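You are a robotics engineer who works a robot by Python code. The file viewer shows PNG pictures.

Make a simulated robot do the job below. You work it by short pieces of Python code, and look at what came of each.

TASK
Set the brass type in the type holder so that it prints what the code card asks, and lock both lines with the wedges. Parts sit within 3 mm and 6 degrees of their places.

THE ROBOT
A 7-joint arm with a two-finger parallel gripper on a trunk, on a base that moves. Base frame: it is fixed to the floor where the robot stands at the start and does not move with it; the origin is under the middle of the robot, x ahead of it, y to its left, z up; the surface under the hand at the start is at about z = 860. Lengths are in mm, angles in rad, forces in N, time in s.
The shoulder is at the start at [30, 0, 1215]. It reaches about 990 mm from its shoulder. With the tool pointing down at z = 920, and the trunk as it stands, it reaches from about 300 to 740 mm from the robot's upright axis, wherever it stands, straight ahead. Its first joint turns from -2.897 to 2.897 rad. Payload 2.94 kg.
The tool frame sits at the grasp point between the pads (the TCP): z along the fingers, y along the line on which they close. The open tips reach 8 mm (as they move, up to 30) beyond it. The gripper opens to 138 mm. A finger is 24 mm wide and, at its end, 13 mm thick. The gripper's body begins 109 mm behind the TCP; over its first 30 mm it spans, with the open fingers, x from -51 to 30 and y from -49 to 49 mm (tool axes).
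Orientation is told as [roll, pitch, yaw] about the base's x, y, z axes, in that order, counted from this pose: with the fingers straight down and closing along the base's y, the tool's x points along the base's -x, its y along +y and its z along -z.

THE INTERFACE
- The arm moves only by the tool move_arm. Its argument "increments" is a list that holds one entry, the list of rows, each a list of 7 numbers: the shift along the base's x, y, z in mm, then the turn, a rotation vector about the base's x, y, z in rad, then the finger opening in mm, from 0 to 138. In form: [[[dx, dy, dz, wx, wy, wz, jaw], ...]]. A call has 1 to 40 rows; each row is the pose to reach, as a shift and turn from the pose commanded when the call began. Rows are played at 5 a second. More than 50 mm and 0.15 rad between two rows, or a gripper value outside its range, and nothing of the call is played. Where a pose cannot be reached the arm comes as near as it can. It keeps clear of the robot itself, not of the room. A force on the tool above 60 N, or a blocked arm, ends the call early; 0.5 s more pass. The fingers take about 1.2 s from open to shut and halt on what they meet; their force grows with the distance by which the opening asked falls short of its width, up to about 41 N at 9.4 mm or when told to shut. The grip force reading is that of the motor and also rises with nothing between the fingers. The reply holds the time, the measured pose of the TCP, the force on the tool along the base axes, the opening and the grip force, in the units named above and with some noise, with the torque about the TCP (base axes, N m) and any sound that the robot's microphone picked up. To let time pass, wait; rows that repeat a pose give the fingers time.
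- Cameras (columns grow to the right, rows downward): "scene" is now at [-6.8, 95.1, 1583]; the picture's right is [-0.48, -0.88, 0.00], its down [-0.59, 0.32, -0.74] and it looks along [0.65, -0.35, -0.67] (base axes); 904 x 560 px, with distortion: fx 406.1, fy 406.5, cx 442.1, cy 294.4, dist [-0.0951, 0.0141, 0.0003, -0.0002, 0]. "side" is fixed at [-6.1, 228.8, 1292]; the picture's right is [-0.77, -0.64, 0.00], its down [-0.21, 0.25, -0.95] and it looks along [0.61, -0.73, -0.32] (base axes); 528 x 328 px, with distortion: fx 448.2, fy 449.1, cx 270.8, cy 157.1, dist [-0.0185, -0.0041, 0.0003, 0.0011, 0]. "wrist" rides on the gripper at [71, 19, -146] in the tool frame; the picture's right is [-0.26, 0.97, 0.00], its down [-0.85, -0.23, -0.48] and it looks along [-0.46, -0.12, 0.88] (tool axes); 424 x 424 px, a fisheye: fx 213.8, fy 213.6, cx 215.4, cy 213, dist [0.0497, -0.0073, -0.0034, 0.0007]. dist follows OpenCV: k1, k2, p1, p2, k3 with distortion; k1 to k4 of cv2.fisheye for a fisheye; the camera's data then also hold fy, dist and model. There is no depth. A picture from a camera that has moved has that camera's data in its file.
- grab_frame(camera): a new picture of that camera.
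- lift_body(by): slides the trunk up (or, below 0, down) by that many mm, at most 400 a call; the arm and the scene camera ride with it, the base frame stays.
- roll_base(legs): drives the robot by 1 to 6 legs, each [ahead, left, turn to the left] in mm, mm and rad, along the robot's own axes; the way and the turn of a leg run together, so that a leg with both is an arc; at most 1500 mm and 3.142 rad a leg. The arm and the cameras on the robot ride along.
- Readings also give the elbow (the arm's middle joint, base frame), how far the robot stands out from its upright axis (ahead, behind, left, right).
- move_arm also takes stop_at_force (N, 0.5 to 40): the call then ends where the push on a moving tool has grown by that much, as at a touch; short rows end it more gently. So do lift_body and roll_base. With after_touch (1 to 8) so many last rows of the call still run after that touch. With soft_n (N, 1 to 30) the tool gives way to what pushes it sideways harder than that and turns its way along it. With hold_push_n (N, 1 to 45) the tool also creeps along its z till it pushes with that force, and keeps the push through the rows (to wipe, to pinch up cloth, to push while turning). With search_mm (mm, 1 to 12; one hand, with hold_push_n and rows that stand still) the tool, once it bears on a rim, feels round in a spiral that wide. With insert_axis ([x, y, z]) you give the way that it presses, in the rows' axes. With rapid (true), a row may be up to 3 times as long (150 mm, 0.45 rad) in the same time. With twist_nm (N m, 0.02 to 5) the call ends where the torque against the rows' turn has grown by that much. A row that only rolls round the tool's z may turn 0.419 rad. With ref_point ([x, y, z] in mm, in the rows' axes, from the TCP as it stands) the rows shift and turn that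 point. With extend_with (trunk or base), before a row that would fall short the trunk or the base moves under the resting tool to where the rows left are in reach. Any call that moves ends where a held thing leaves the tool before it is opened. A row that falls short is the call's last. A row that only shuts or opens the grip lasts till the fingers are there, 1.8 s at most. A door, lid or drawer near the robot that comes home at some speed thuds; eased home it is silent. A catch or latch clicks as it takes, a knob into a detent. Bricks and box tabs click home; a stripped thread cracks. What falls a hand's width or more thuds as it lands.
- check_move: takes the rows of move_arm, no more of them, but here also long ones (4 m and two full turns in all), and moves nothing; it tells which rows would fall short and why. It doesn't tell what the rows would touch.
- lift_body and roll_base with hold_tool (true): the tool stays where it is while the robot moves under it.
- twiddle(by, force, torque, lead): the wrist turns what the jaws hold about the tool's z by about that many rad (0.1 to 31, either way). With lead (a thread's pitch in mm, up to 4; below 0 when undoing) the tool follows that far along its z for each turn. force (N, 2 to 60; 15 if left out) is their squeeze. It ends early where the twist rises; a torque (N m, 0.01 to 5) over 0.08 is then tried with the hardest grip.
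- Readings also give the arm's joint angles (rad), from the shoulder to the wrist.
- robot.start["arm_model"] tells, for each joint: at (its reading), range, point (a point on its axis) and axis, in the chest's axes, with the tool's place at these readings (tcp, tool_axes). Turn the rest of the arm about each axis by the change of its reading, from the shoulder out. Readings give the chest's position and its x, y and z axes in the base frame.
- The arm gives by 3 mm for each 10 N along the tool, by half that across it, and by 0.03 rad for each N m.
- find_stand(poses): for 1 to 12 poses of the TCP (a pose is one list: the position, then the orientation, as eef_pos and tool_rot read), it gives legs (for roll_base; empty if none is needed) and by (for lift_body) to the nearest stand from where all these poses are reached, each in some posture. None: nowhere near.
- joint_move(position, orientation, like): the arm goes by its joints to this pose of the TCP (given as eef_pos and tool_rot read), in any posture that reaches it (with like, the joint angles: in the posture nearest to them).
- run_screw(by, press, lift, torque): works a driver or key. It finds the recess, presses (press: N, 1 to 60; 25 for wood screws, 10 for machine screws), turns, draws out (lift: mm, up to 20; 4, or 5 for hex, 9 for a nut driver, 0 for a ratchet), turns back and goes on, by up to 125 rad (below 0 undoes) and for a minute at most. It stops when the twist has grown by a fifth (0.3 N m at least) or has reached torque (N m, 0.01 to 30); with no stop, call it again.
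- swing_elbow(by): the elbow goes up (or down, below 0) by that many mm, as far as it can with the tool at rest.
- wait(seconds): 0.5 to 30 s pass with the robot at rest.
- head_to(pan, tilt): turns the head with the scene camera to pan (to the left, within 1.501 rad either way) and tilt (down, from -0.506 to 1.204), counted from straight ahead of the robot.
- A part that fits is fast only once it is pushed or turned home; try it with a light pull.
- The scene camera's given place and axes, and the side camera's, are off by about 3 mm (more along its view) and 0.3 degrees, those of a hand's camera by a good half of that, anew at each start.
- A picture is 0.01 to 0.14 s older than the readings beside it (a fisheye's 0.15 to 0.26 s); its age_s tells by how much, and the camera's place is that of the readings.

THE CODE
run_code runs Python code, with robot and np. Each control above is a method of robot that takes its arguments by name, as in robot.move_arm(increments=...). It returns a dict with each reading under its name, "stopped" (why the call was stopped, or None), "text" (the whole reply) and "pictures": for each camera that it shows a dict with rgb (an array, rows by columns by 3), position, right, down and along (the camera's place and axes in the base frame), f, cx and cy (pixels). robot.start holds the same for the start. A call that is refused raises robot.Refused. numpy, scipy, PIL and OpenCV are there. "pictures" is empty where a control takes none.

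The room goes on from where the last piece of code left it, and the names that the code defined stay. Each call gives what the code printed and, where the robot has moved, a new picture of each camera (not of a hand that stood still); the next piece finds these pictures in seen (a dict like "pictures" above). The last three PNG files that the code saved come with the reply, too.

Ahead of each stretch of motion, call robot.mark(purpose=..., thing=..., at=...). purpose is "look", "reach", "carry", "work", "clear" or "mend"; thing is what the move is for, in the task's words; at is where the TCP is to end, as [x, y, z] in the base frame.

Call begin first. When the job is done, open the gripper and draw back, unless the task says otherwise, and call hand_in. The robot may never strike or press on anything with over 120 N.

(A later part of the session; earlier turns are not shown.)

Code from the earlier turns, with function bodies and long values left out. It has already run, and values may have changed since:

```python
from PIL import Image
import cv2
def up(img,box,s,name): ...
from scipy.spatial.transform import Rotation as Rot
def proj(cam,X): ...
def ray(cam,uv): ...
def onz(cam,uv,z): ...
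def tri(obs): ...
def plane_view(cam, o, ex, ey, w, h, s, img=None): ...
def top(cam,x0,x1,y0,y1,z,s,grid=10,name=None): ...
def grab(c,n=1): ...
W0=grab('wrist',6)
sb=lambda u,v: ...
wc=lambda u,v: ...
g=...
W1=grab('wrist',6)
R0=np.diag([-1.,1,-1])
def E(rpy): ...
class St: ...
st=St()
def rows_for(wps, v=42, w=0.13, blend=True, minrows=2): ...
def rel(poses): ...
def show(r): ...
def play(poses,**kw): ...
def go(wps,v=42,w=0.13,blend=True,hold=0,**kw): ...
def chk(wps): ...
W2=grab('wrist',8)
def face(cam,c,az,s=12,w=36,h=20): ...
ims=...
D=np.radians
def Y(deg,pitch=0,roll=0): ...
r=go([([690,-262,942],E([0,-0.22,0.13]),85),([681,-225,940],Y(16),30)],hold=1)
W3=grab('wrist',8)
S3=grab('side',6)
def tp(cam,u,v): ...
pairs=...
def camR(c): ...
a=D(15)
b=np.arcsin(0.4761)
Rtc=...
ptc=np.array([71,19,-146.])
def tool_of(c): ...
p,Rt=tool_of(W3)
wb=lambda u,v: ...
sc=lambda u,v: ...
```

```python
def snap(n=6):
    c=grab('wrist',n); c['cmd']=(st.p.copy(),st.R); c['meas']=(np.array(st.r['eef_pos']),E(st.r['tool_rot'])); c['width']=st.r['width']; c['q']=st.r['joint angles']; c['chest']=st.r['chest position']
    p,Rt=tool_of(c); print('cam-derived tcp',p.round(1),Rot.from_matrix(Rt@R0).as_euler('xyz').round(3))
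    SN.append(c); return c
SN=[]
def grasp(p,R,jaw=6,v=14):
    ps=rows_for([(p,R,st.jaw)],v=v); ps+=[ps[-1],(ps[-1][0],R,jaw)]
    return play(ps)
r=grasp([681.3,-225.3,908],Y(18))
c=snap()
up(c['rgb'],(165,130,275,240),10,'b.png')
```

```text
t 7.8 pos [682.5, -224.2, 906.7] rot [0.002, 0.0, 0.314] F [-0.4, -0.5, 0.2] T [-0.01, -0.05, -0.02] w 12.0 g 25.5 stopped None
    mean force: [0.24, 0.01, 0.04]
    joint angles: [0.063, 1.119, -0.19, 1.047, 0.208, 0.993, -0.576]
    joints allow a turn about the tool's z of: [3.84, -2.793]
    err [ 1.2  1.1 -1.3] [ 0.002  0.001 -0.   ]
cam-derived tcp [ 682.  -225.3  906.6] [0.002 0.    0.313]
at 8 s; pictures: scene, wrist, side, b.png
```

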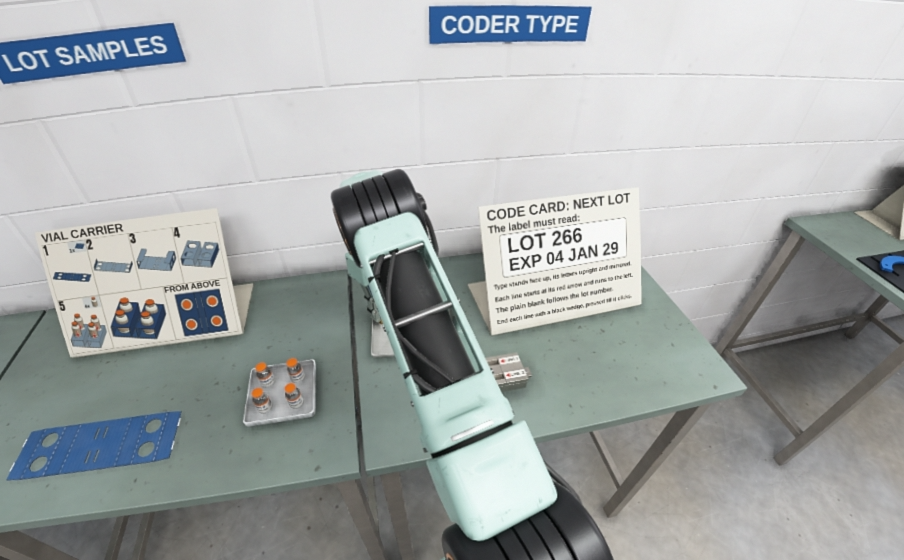

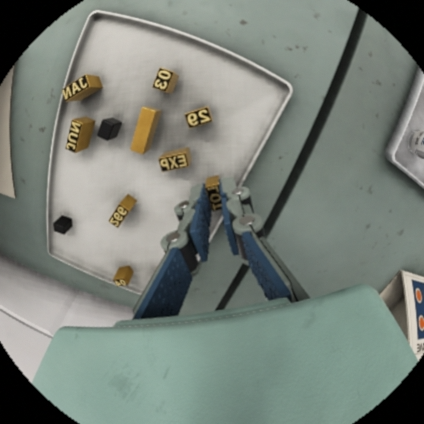

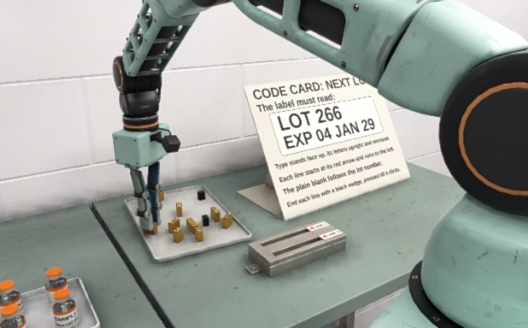

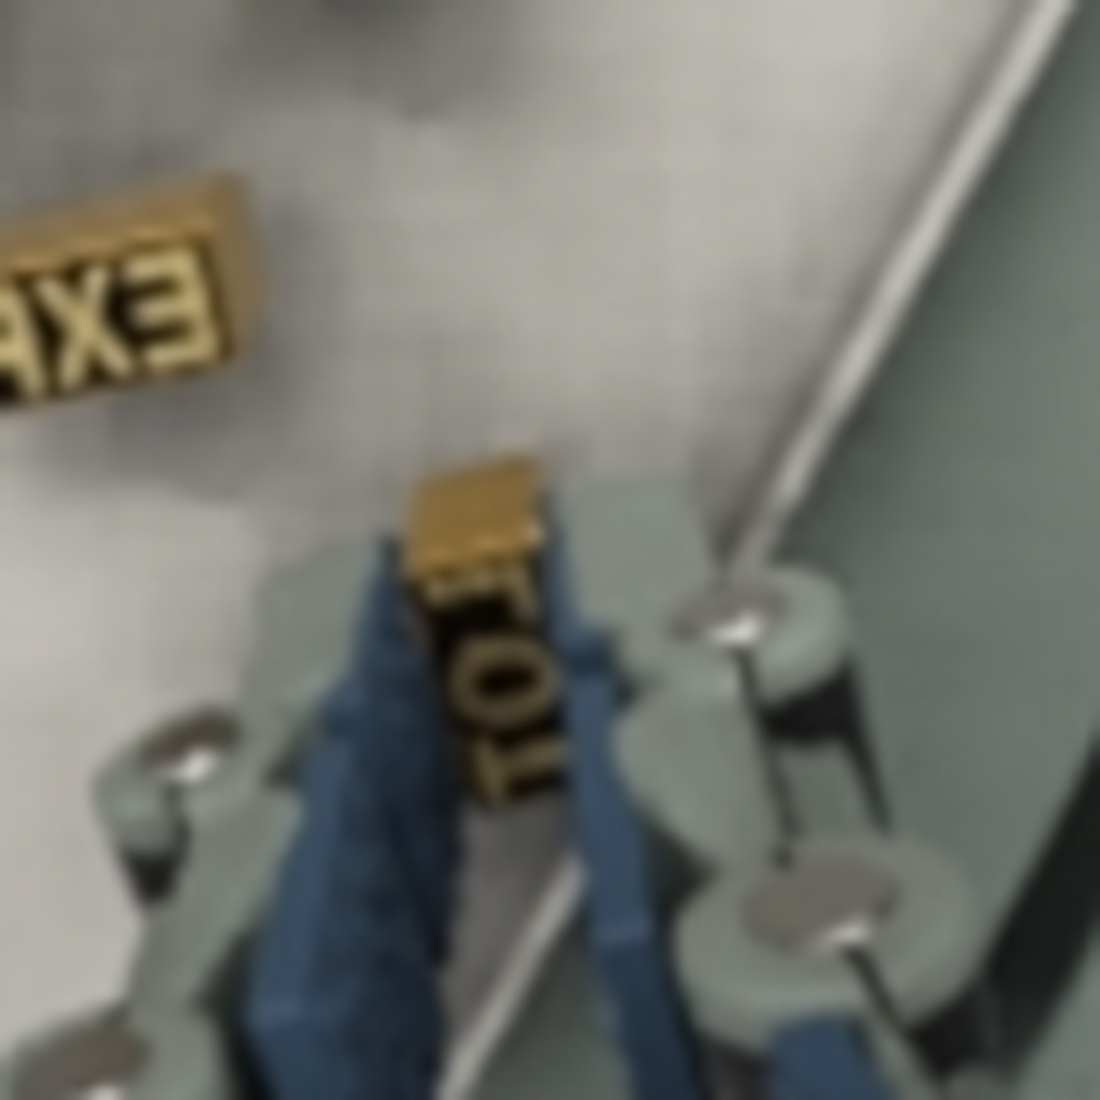

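```python
robot.mark(purpose="carry",thing="LOT type",at=[426.5,-383.5,920])
wp=[([679,-226,955],Y(18),6),([440,-375,962],Y(72),6),([426.5,-383.5,939],Y(74),6)]
chk(wp)
r=go(wp,hold=1)
H1=snap(8)
top(H1,340,500,-460,-230,891,6,10,'a.png')
up(H1['rgb'],(155,110,285,260),8,'b.png')
S=grab('side',4); up(S['rgb'],(240,190,360,285),10,'c.png')
```

```text
every row is in reach
t 10.5 pos [427.1, -385.8, 939.3] rot [-0.001, -0.002, 1.292] F [-0.5, -0.5, -0.6] T [-0.03, -0.03, 0.0] w 12.0 g 25.8 stopped None
    joint angles: [0.609, 0.637, 0.017, 1.915, -0.014, 0.592, -1.874]
    joints allow a turn about the tool's z of: [5.76, -1.92]
    err [ 0.6 -2.3  0.3] [ 0.002 -0.002  0.   ]
cam-derived tcp [ 426.2 -384.2  939.3] [ 1.000e-03 -4.000e-03  1.289e+00]
at 10 s; pictures: scene, wrist, side, a.png, b.png, c.png
```

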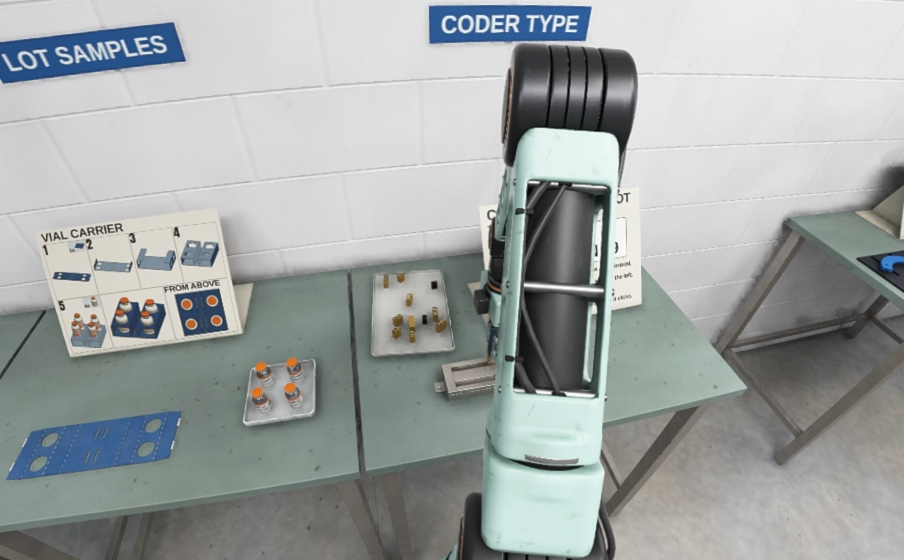

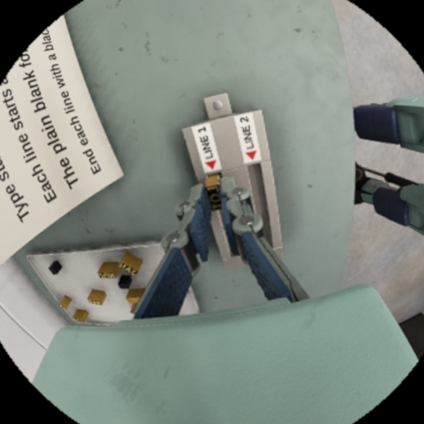

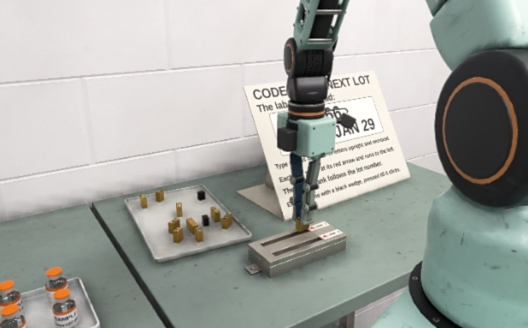

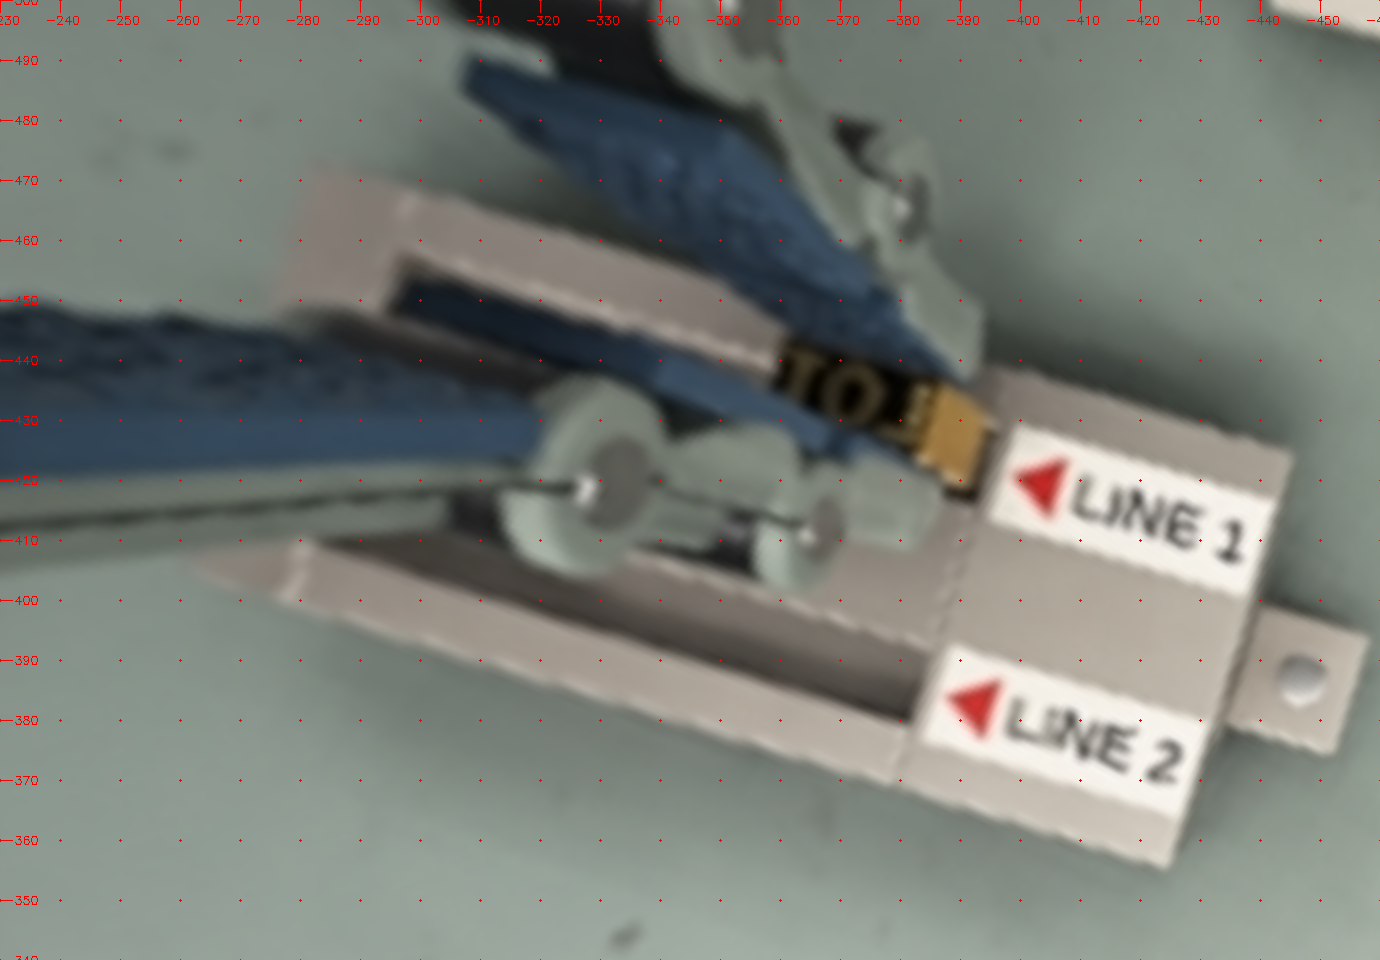

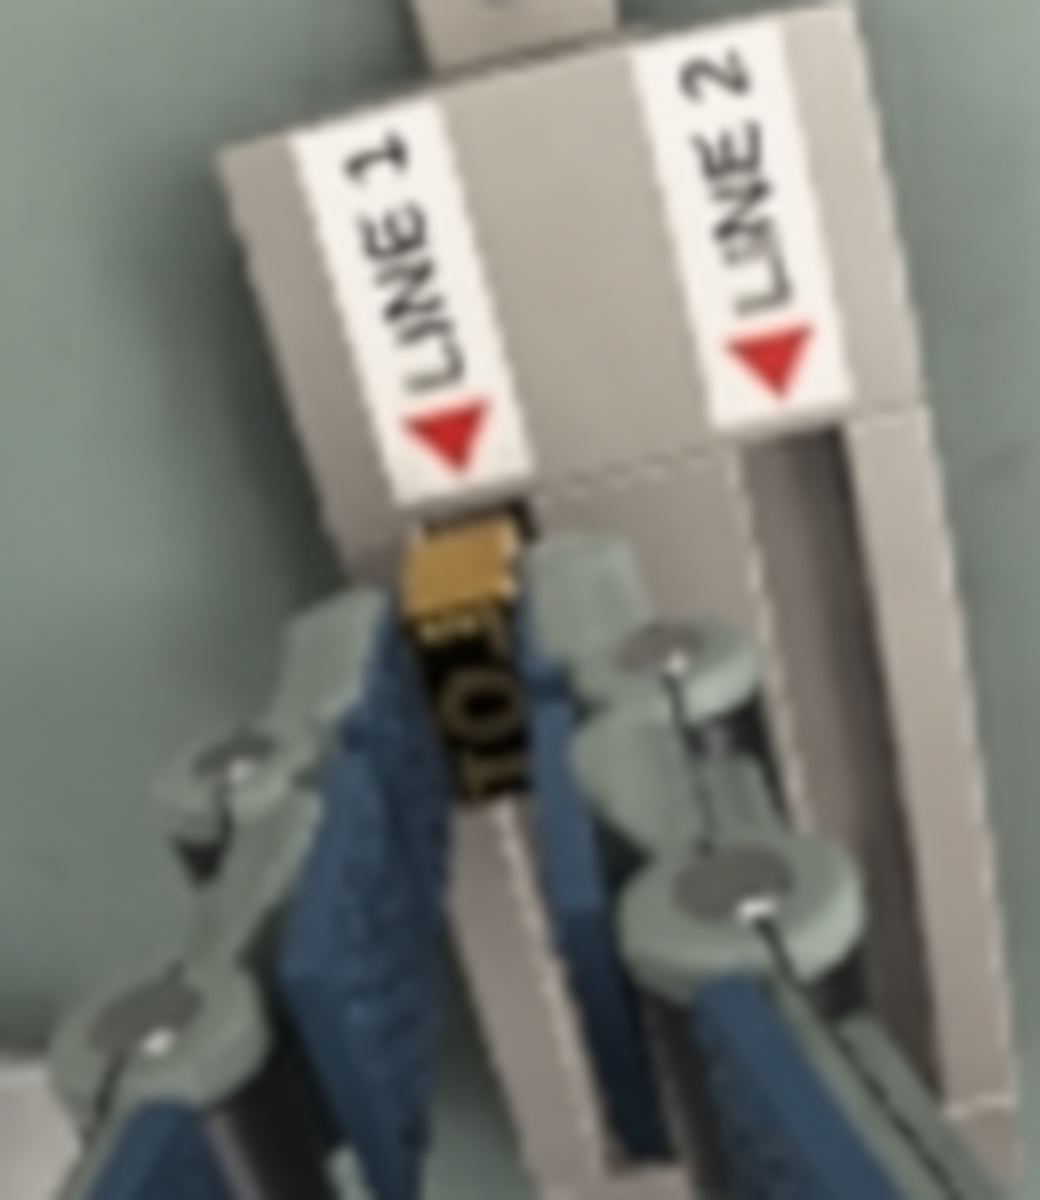

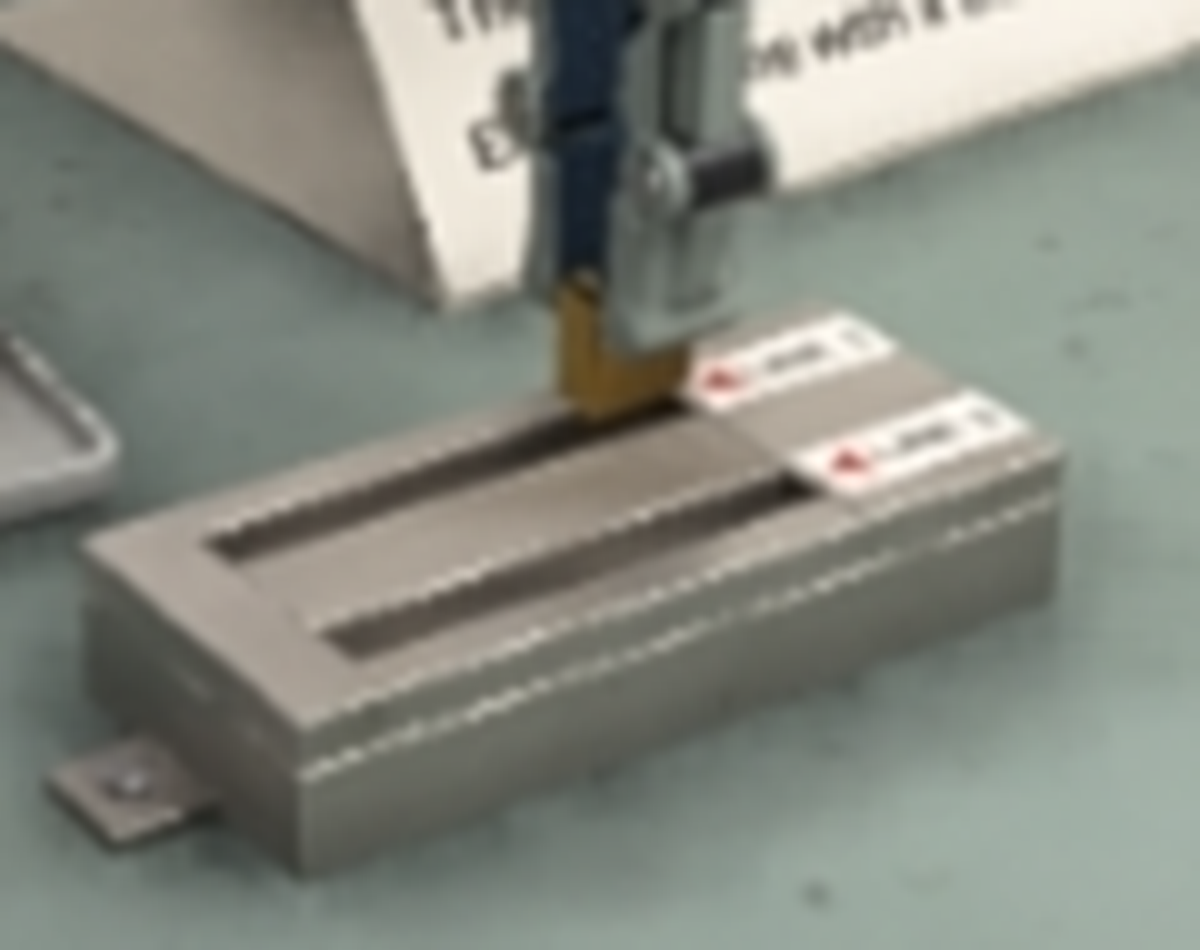

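```python
HZ=891.5; haz=D(74.06); es=np.array([np.cos(haz),np.sin(haz),0]); em=np.array([np.sin(haz),-np.cos(haz),0]); O=np.array([422.2,-395.0,HZ])
def Hp(s,m,z=HZ): p=O+s*es+m*em; p[2]=z; return p
def toH(p): d=np.array(p)-O; return np.array([d@es,d@em,p[2]])
def hview(cam,s0,s1,m0,m1,z,sc_,name=None,grid=5,img=None):
    im=plane_view(cam,Hp(s1,m1,z),-es,-em,s1-s0,m1-m0,sc_,img)
    if name:
        o=np.ascontiguousarray(np.clip(im,0,255).astype(np.uint8))
        for s in range(int(np.ceil(s0/grid))*grid,int(s1)+1,grid):
            u=int((s1-s)*sc_); cv2.putText(o,str(s),(u-8,14),0,0.4,(255,0,0),1)
            for m in range(int(np.ceil(m0/grid))*grid,int(m1)+1,grid):
                cv2.circle(o,(u,int((m1-m)*sc_)),1,(255,0,0),-1)
        for m in range(int(np.ceil(m0/grid))*grid,int(m1)+1,grid): cv2.putText(o,str(m),(2,int((m1-m)*sc_)+4),0,0.4,(255,0,0),1)
        Image.fromarray(o).save(name)
    return im
hview(H1,-55,45,-60,25,HZ,14,'a.png')
import matplotlib; matplotlib.use('Agg')
import matplotlib.pyplot as plt
fig,ax=plt.subplots(3,1,figsize=(15,12))
for c,l in((H1,'H1'),(W1,'W1'),(W0,'W0')):
    g=hview(c,-55,130,-42,-39,HZ,10,img=c['rgbf']).mean((0,2)); ax[0].plot(130-(np.arange(len(g))+.5)/10,g,label=l)
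    g=hview(c,3,18,-60,25,HZ,10,img=c['rgbf']).mean((1,2)); ax[1].plot(25-(np.arange(len(g))+.5)/10,g,label=l)
    g=hview(c,88,100,-60,25,HZ,10,img=c['rgbf']).mean((1,2)); ax[2].plot(25-(np.arange(len(g))+.5)/10,g,label=l)
g=hview(H1,-40,-4,-60,25,HZ,10,img=H1['rgbf']).mean((1,2)); ax[1].plot(25-(np.arange(len(g))+.5)/10,g,'k')
ax[0].set_xticks(range(-55,131,5))
for a_ in ax[1:]: a_.set_xticks(range(-60,26,2))
for a_ in ax: a_.grid(); a_.legend()
plt.tight_layout(); plt.savefig('b.png'); plt.close()
def toolcam(c):
    t=dict(c); t['position']=ptc; t['right'],t['down'],t['along']=Rtc.T; return t
def tview(c,z,s=16):
    im=np.ascontiguousarray(plane_view(toolcam(c),(24,-14,z),(0,1,0),(-1,0,0),28,48,s))
    for x in range(-20,21,5):
        cv2.putText(im,str(x),(2,int((24-x)*s)+4),0,0.4,(255,0,0),1)
        for y in range(-10,11,5): cv2.circle(im,(int((y+14)*s),int((24-x)*s)),1,(255,0,0),-1)
    cv2.putText(im,'z=%.1f'%z,(60,14),0,0.5,(255,0,0),1)
    return im
Image.fromarray(np.hstack([tview(H1,17.7),tview(H1,40),tview(SN[0],40)])).save('c.png')
```

```text
Traceback (most recent call last):
  File "code11", line 17, in <module>
    import matplotlib; matplotlib.use('Agg')
    ^^^^^^^^^^^^^^^^^
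ModuleNotFoundError: No module named 'matplotlib'
at 10 s; pictures: a.png
```

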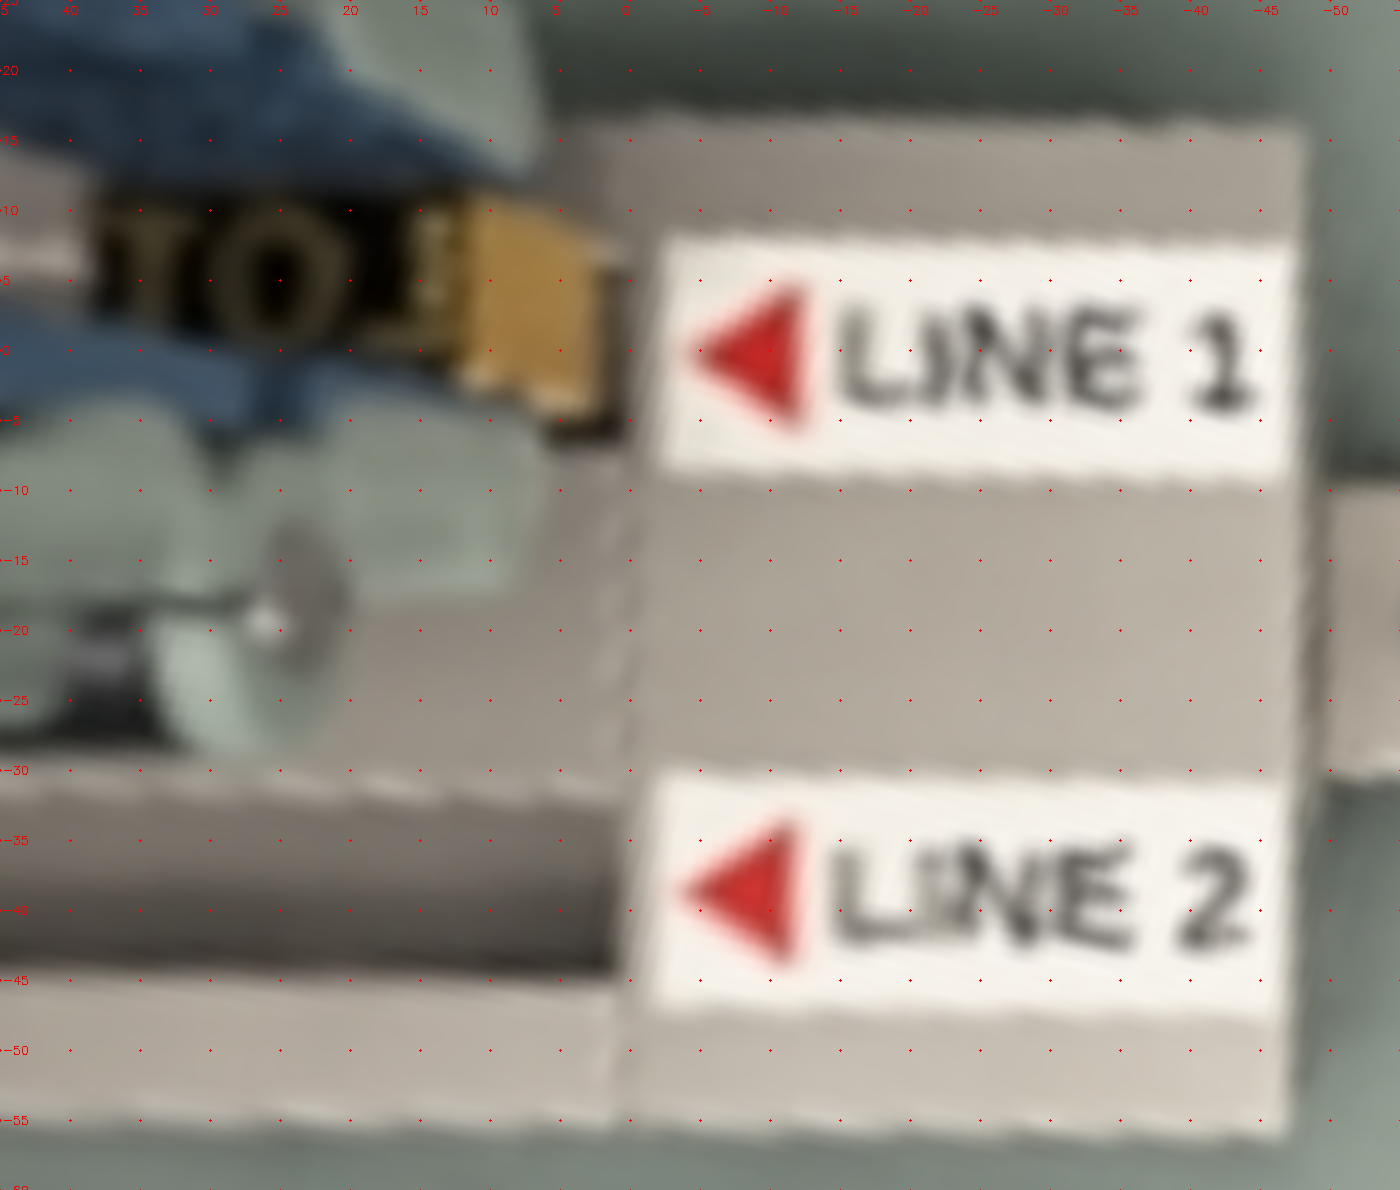

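```python
O=Hp(0.3,-0.2); haz=D(73.2); es=np.array([np.cos(haz),np.sin(haz),0]); em=np.array([np.sin(haz),-np.cos(haz),0])
from scipy.signal import find_peaks
from scipy.ndimage import gaussian_filter1d, gaussian_filter, map_coordinates
def edges(g,x,thr=6):
    d=np.gradient(gaussian_filter1d(g,3),x); k,_=find_peaks(np.abs(d),height=thr,distance=8)
    return [(round(float(x[i]),1),int(d[i])) for i in k]
def e_s(c,s0,s1,m0,m1,z=None,thr=6):
    g=hview(c,s0,s1,m0,m1,z or HZ,10,img=c['rgbf']).mean((0,2)); return edges(g,s1-(np.arange(len(g))+.5)/10,thr)
def e_m(c,s0,s1,m0,m1,z=None,thr=6):
    g=hview(c,s0,s1,m0,m1,z or HZ,10,img=c['rgbf']).mean((1,2)); return edges(g,m1-(np.arange(len(g))+.5)/10,thr)
for c,l in ((H1,'H1'),(W1,'W1'),(W0,'W0')):
    print(l,'s L2',e_s(c,-55,130,-43,-41,thr=10)); print(l,'s L1',e_s(c,-55,130,4,5.5,thr=10))
    print(l,'m@label',e_m(c,-4.5,-3,-60,25,thr=10)); print(l,'m@10',e_m(c,3,18,-60,25,thr=10)); print(l,'m@90',e_m(c,85,97,-60,25,thr=10))
def toolcam(c):
    t=dict(c); t['position']=ptc; t['right'],t['down'],t['along']=Rtc.T; return t
def tview(c,z,s=16):
    im=np.ascontiguousarray(plane_view(toolcam(c),(24,-14,z),(0,1,0),(-1,0,0),28,48,s))
    for x in range(-20,21,5):
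        cv2.putText(im,str(x),(2,int((24-x)*s)+4),0,0.4,(255,0,0),1)
        for y in range(-10,11,5): cv2.circle(im,(int((y+14)*s),int((24-x)*s)),1,(255,0,0),-1)
    cv2.putText(im,'z=%.1f'%z,(60,14),0,0.5,(255,0,0),1)
    return im
Image.fromarray(np.hstack([tview(H1,17.7),tview(H1,40),tview(SN[0],40)])).save('c.png')
hview(H1,-20,125,-60,25,HZ,10,'a.png')
print(toH(tool_of(H1)[0]),toH(st.p))
```

```text
H1 s L2 [(-0.2, -48), (-2.2, -33), (-10.2, 32), (-12.6, -58), (-15.8, 27), (-18.4, -12), (-25.9, -21), (-28.2, 40), (-29.9, -32), (-31.9, 15), (-36.8, -36), (-40.2, 42), (-42.7, -22), (-45.1, -20), (-48.2, 60)]
H1 s L1 [(104.2, 15), (102.8, 11), (64.3, 11), (63.5, 11), (38.0, 41), (35.3, -17), (32.3, 19), (30.0, -17), (26.5, 17), (23.2, -20), (20.0, 23), (15.3, -39), (12.8, 13), (10.8, -25), (2.3, 25), (-0.3, -24), (-2.7, -46), (-10.6, 23), (-12.9, -32), (-47.8, 62)]
H1 m@label [(17.1, -35), (8.2, -37), (1.1, 11), (-1.2, -11), (-8.4, 32), (-29.9, -29), (-37.6, 12), (-39.5, -10), (-46.8, 26), (-55.2, 33)]
H1 m@10 [(15.1, 11), (13.2, 10), (9.8, -13), (-6.6, -10), (-32.1, 26), (-42.7, 10), (-45.0, -55), (-55.5, 32)]
H1 m@90 [(16.9, -24), (4.6, 35), (-4.4, -15), (-6.9, 10), (-27.0, -10), (-39.5, 10), (-44.8, -30), (-55.5, 17)]
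W1 s L2 [(123.0, -26), (105.0, 14), (0.8, -35), (-1.1, -35), (-2.8, -17), (-7.6, 10), (-47.6, 30)]
W1 s L1 [(123.8, -14), (122.0, -19), (0.8, -21), (-1.1, -29), (-2.8, -19), (-47.2, 24)]
W1 m@label [(16.9, -18), (8.9, -15), (-7.2, 14), (-9.0, 11), (-29.0, -15), (-46.0, 16), (-55.0, 28)]
W1 m@10 [(16.9, -19), (6.6, 21), (5.1, 22), (-5.4, -18), (-7.0, -21), (-32.2, 26), (-33.9, 19), (-43.8, -32), (-55.0, 24)]
W1 m@90 [(16.4, -19), (4.4, 17), (2.8, 13), (-5.6, -16), (-7.1, -20), (-32.0, 17), (-33.5, 17), (-44.7, -19), (-55.5, 26)]
W0 s L2 [(121.7, -30), (-1.9, -27), (-4.1, -22), (-48.8, 19)]
W0 s L1 [(121.8, -23), (120.0, -17), (0.6, -19), (-1.7, -31), (-8.8, 13), (-14.3, -12), (-16.9, -10), (-24.8, 11), (-49.6, 17)]
W0 m@label [(18.9, -10), (-52.8, 16), (-54.7, 11)]
W0 m@10 [(19.2, -10), (7.2, 19), (5.6, 16), (-3.9, -22), (-6.1, -13), (-28.6, 10), (-30.9, 19), (-32.8, 19), (-41.8, -26), (-43.2, -24), (-52.5, 11), (-54.3, 17)]
W0 m@90 [(20.4, -11), (18.2, -17), (6.9, 10), (4.9, 20), (-3.9, -14), (-5.9, -13), (-31.5, 14), (-33.4, 12), (-43.3, -16), (-54.2, 17), (-55.3, 17)]
[1.12423267e+01 9.38953229e-01 9.39345858e+02] [ 11.9550466    0.99708843 939.        ]
at 10 s; pictures: c.png, a.png
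```

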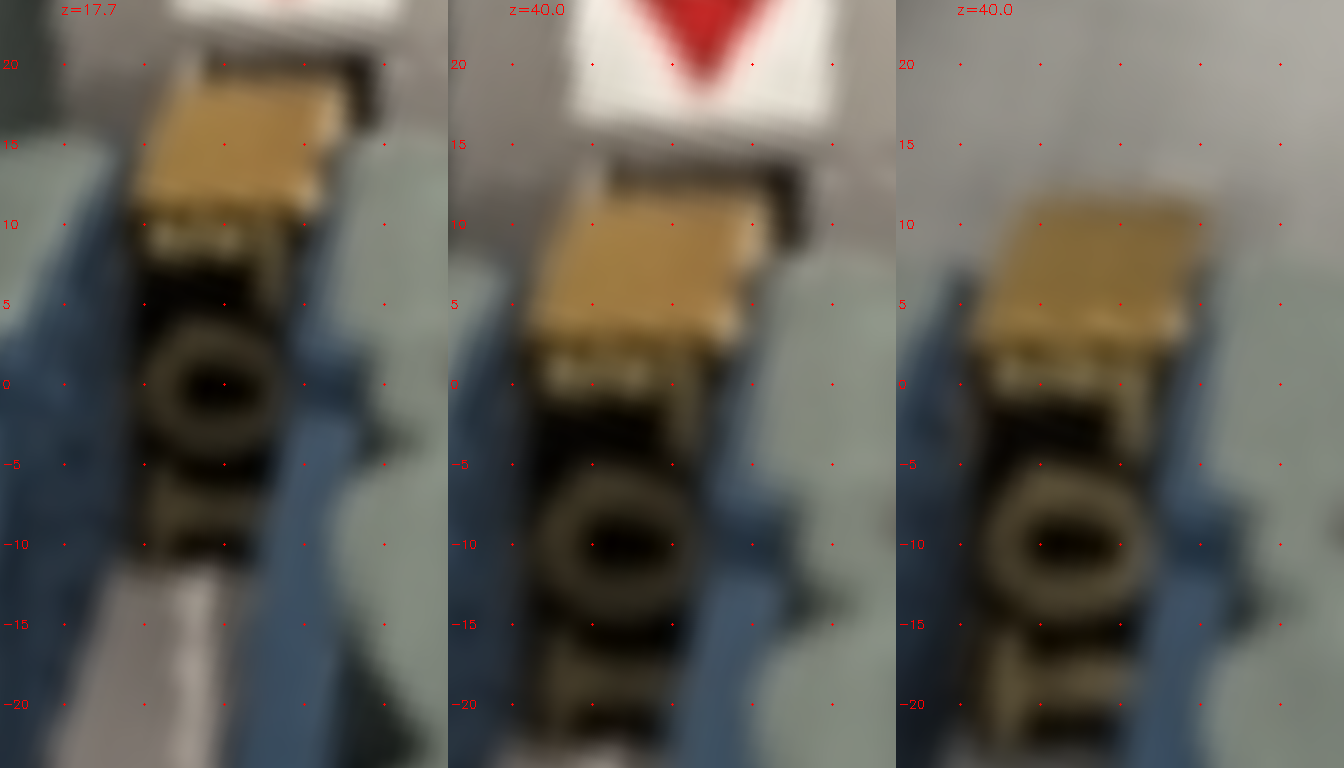

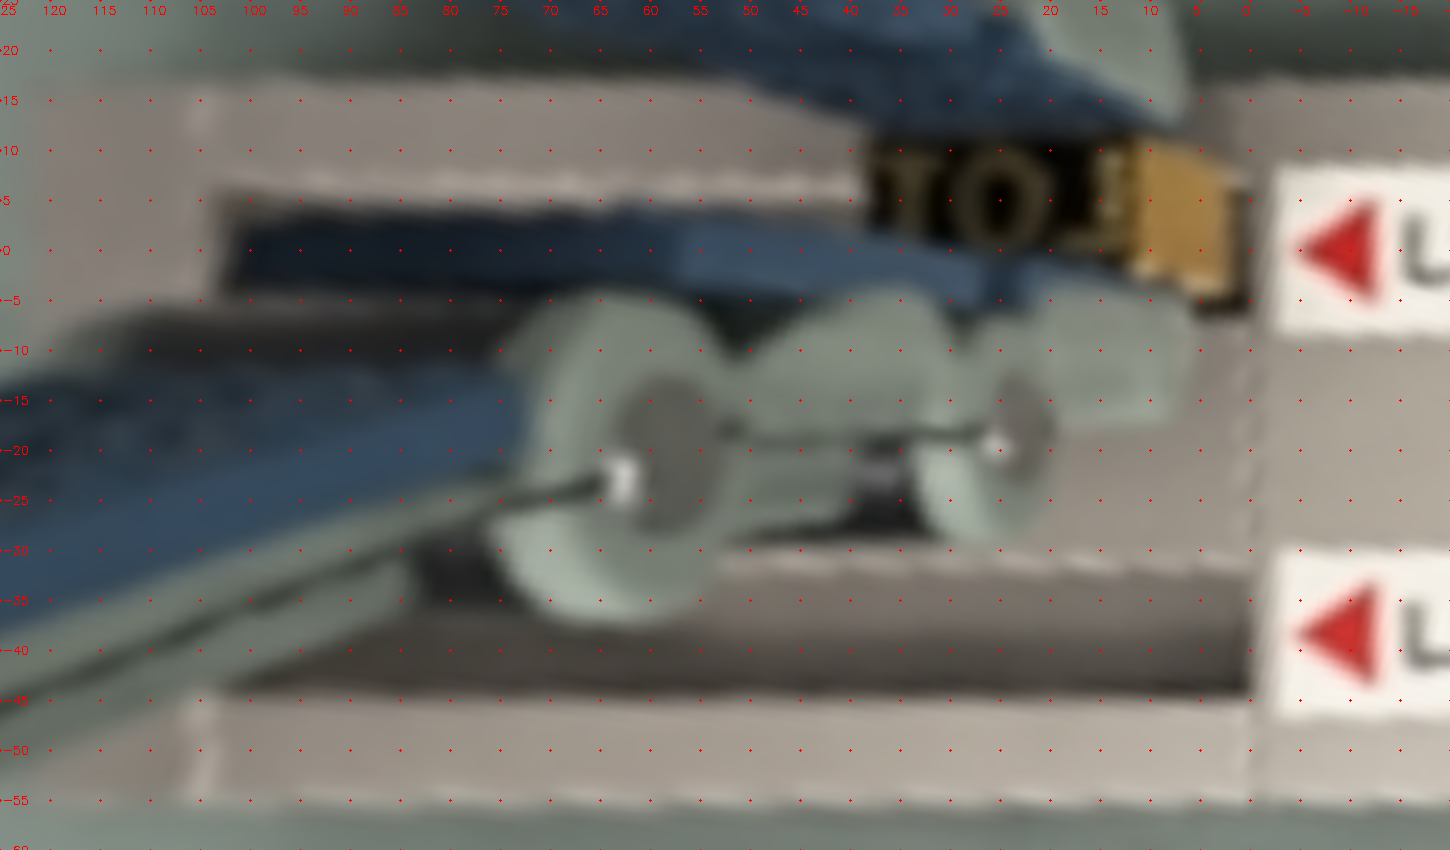

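```python
from scipy.optimize import minimize, least_squares
from scipy.spatial import ConvexHull
def boxpts(cx,cy,az,L,T,z0,z1,Lb=None):
    a=D(az); r=np.array([np.cos(a),np.sin(a),0]); u=np.array([np.sin(a),-np.cos(a),0])
    return np.array([np.array([cx,cy,z])+i*r*l/2+j*u*T/2 for z,l in ((z0,Lb or L),(z1,L)) for i,j in ((-1,-1),(1,-1),(1,1),(-1,1))])
def cover(uv,box,ss=6,blur=0.75):
    x0,y0,x1,y1=box; h=uv[ConvexHull(uv).vertices]
    X,Yy=np.meshgrid(x0+(np.arange((x1-x0)*2)+.5)/2-.5,y0+(np.arange((y1-y0)*2)+.5)/2-.5); m=np.ones_like(X)
    for a_,b_ in zip(h,np.roll(h,-1,0)):
        e=(b_-a_)/np.linalg.norm(b_-a_); d=-(X-a_[0])*e[1]+(Yy-a_[1])*e[0]; m=np.minimum(m,np.clip(d*2+.5,0,1))
    m=gaussian_filter(m,blur*2); return m.reshape(y1-y0,2,x1-x0,2).mean((1,3))
def fitbox(c,p0,z0,z1,free=(0,1,2,3,4),chan=2):
    p0=np.array(p0,float); uv=proj(c,boxpts(*p0,z0,z1)); box=(*(uv.min(0)-6).astype(int),*(uv.max(0)+7).astype(int))
    I=c['rgbf'][box[1]:box[3],box[0]:box[2],chan]; p=p0.copy(); free=list(free)
    for it in range(5):
        m=cover(proj(c,boxpts(*p,z0,z1)),box)
        wi=(m>0.96)*1.; wo=(m<0.03)*(I>0.6*np.median(I[m<0.03]))*1.
        fg=gaussian_filter(I*wi,1.5)/(gaussian_filter(wi,1.5)+1e-9); bg=gaussian_filter(I*wo,1.5)/(gaussian_filter(wo,1.5)+1e-9)
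        band=(m>0.01)&(m<0.99)
        def res(q):
            pp=p.copy(); pp[free]+=q; mm=cover(proj(c,boxpts(*pp,z0,z1)),box); return (mm*fg+(1-mm)*bg-I)[band]
        s=least_squares(res,np.zeros(len(free)),loss='soft_l1',f_scale=5,diff_step=None,x_scale=1.); p[free]+=s.x
    return p,np.sqrt(np.mean(s.fun**2))
PC={'EXP':(653,-261,-76,22.6,11.3,889.3),'29':(617,-242,-72,17.8,11.3,889.3),'JAN':(587.5,-344,-71,27,11.3,889.3),'266':(704.5,-315.5,143,24.8,11.3,889.3),'JUN':(628,-349.5,155,27,11.3,889.3),'03':(588.5,-269,-20,17,11.3,889.3),'blank':(627.3,-286.2,-19,36.6,11.3,887),'w1':(625.5,-319,-25,14.5,11.3,887),'LOT':(681.4,-225.3,18,22.6,11.3,889.3),'04':(795,-333,-75,17,11.3,889.3),'w2':(722,-392,-70,14.5,11.3,887)}
for n,p in PC.items():
    for c,l in ((W2,'W2'),(W3,'W3'),(SN[0],'W4')):
        if (n=='LOT' and l=='W4') or (n=='04' and l!='W2') or (n=='w2' and l=='W2'): continue
        q,e=fitbox(c,p[:5],866.5,p[5]); print(n,l,q.round(1),round(e,1))
Image.fromarray(np.hstack([top(c,605,645,-340,-300,887,12,0) for c in (W2,W3,SN[0])])).point(lambda v:255*(v/255)**0.55).save('a.png')
Image.fromarray(np.hstack([top(c,695,745,-410,-360,887,12,0) for c in (W3,SN[0])])).point(lambda v:255*(v/255)**0.55).save('b.png')
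```

```text
EXP W2 [ 652.4 -260.9  -77.    22.8   11.4] 12.5
EXP W3 [ 652.  -260.7  -77.8   22.5   11.5] 10.5
EXP W4 [ 653.  -260.2  -77.9   22.6   11.4] 10.1
29 W2 [ 616.9 -241.8  -69.8   17.3   12.1] 15.8
29 W3 [ 617.1 -242.1  -70.5   17.6   12.6] 16.1
29 W4 [ 617.2 -242.2  -69.9   17.5    9.9] 26.0
JAN W2 [ 587.9 -343.1  -72.6   26.2   12. ] 20.9
JAN W3 [ 587.5 -341.3  -84.8   23.1   17.4] 18.0
JAN W4 [ 588.9 -340.8  -80.3   22.4   16.4] 19.2
266 W2 [ 704.5 -316.   141.3   24.8   11.7] 7.8
266 W3 [ 703.8 -315.9  140.9   24.8   12.2] 10.0
266 W4 [ 704.6 -314.9  141.    24.7   12.1] 11.1
JUN W2 [ 628.3 -349.5  155.    27.1   11.7] 12.5
JUN W3 [ 627.6 -349.5  155.2   27.2   12. ] 9.8
JUN W4 [ 628.9 -348.7  155.6   27.2   11.6] 11.4
03 W2 [ 589.6 -268.7  -21.6   15.3   10.5] 23.6
03 W3 [ 588.7 -268.1  -23.2   16.7   13.5] 14.8
03 W4 [ 589.8 -267.9  -21.8   16.2   12.8] 17.4
blank W2 [ 627.  -285.9  -19.3   37.3   11.9] 5.8
blank W3 [ 626.7 -285.8  -18.9   37.1   11.6] 5.4
blank W4 [ 628.3 -285.2  -19.4   36.    11.9] 5.8
w1 W2 [ 625.5 -319.5  -27.    13.9   10.5] 8.6
w1 W3 [ 625.  -319.   -26.6   14.5   10.3] 4.1
w1 W4 [ 626.2 -318.4  -27.9   14.5   10.4] 4.3
LOT W2 [ 681.8 -225.3   20.5   23.3   11.6] 16.1
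LOT W3 [ 681.6 -225.5   18.2   24.1   11. ] 12.8
04 W2 [ 795.9 -333.5  -71.5   16.7   11.2] 8.0
w2 W3 [ 725.8 -398.2 -107.3   15.     9.1] 10.8
w2 W4 [ 726.9 -397.1 -106.8   15.5    8.6] 10.4
at 10 s; pictures: a.png, b.png
```

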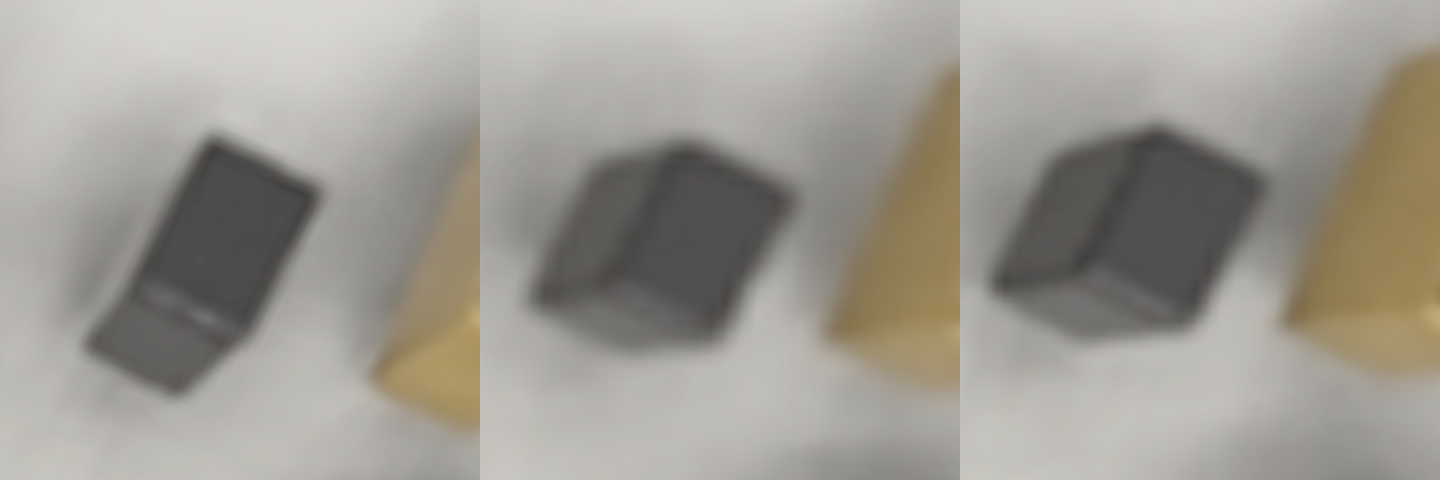

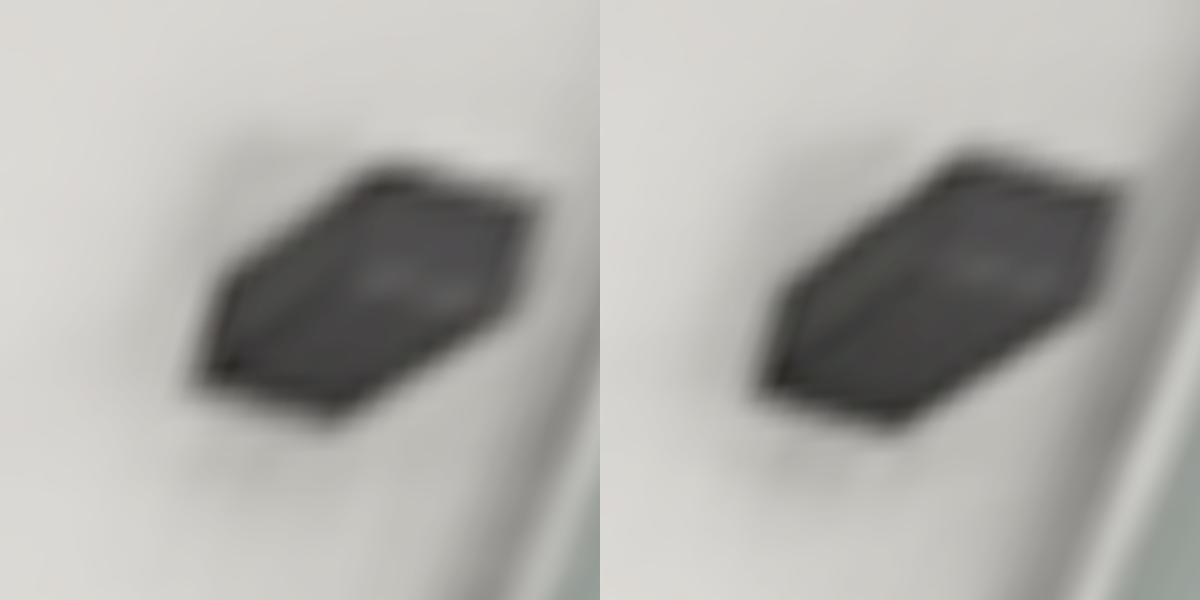

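```python
RH=Y(73.2)
def lower(ds,dm,z_end,R=None,first=3.0,step=1.8,f=3):
    R=R or RH
    p=st.p+ds*es+dm*em; z=st.p[2]-first; ps=[(np.r_[(p[:2]+st.p[:2])/2,st.p[2]-first/2],R,st.jaw)]
    while z>z_end: ps.append((np.r_[p[:2],z],R,st.jaw)); z-=step
    ps.append((np.r_[p[:2],z_end],R,st.jaw))
    r=play(ps,stop_at_force=f); print('H',toH(r['eef_pos']).round(1)); st.aim=p
    return r
r=lower(1.1,-0.85,916)
c=snap()
hview(c,-20,125,-60,25,HZ,10,'a.png')
S=grab('side',4); up(S['rgb'],(240,190,360,285),8,'c.png')
```

```text
t 12.9 pos [425.5, -382.2, 925.0] rot [-0.001, -0.002, 1.277] F [0.4, 0.2, -0.3] T [-0.02, -0.01, -0.01] w 12.0 g 25.3 stopped stopped in row 10: the force on the tool changed by as much as was asked; the commanded pose now lies on the row's line, as far along as the tool got
    joint angles: [0.604, 0.665, 0.014, 1.918, -0.014, 0.557, -1.859]
    joints allow a turn about the tool's z of: [5.76, -2.094]
    stopped in row 10: the force on the tool changed by as much as was asked; the commanded pose now lies on the row's line, as far along as the tool got
H [ 1.29e+01 -3.00e-01  9.25e+02]
cam-derived tcp [ 426.2 -382.9  924.6] [-1.000e-03 -2.000e-03  1.275e+00]
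at 13 s; pictures: scene, wrist, side, a.png, c.png
```

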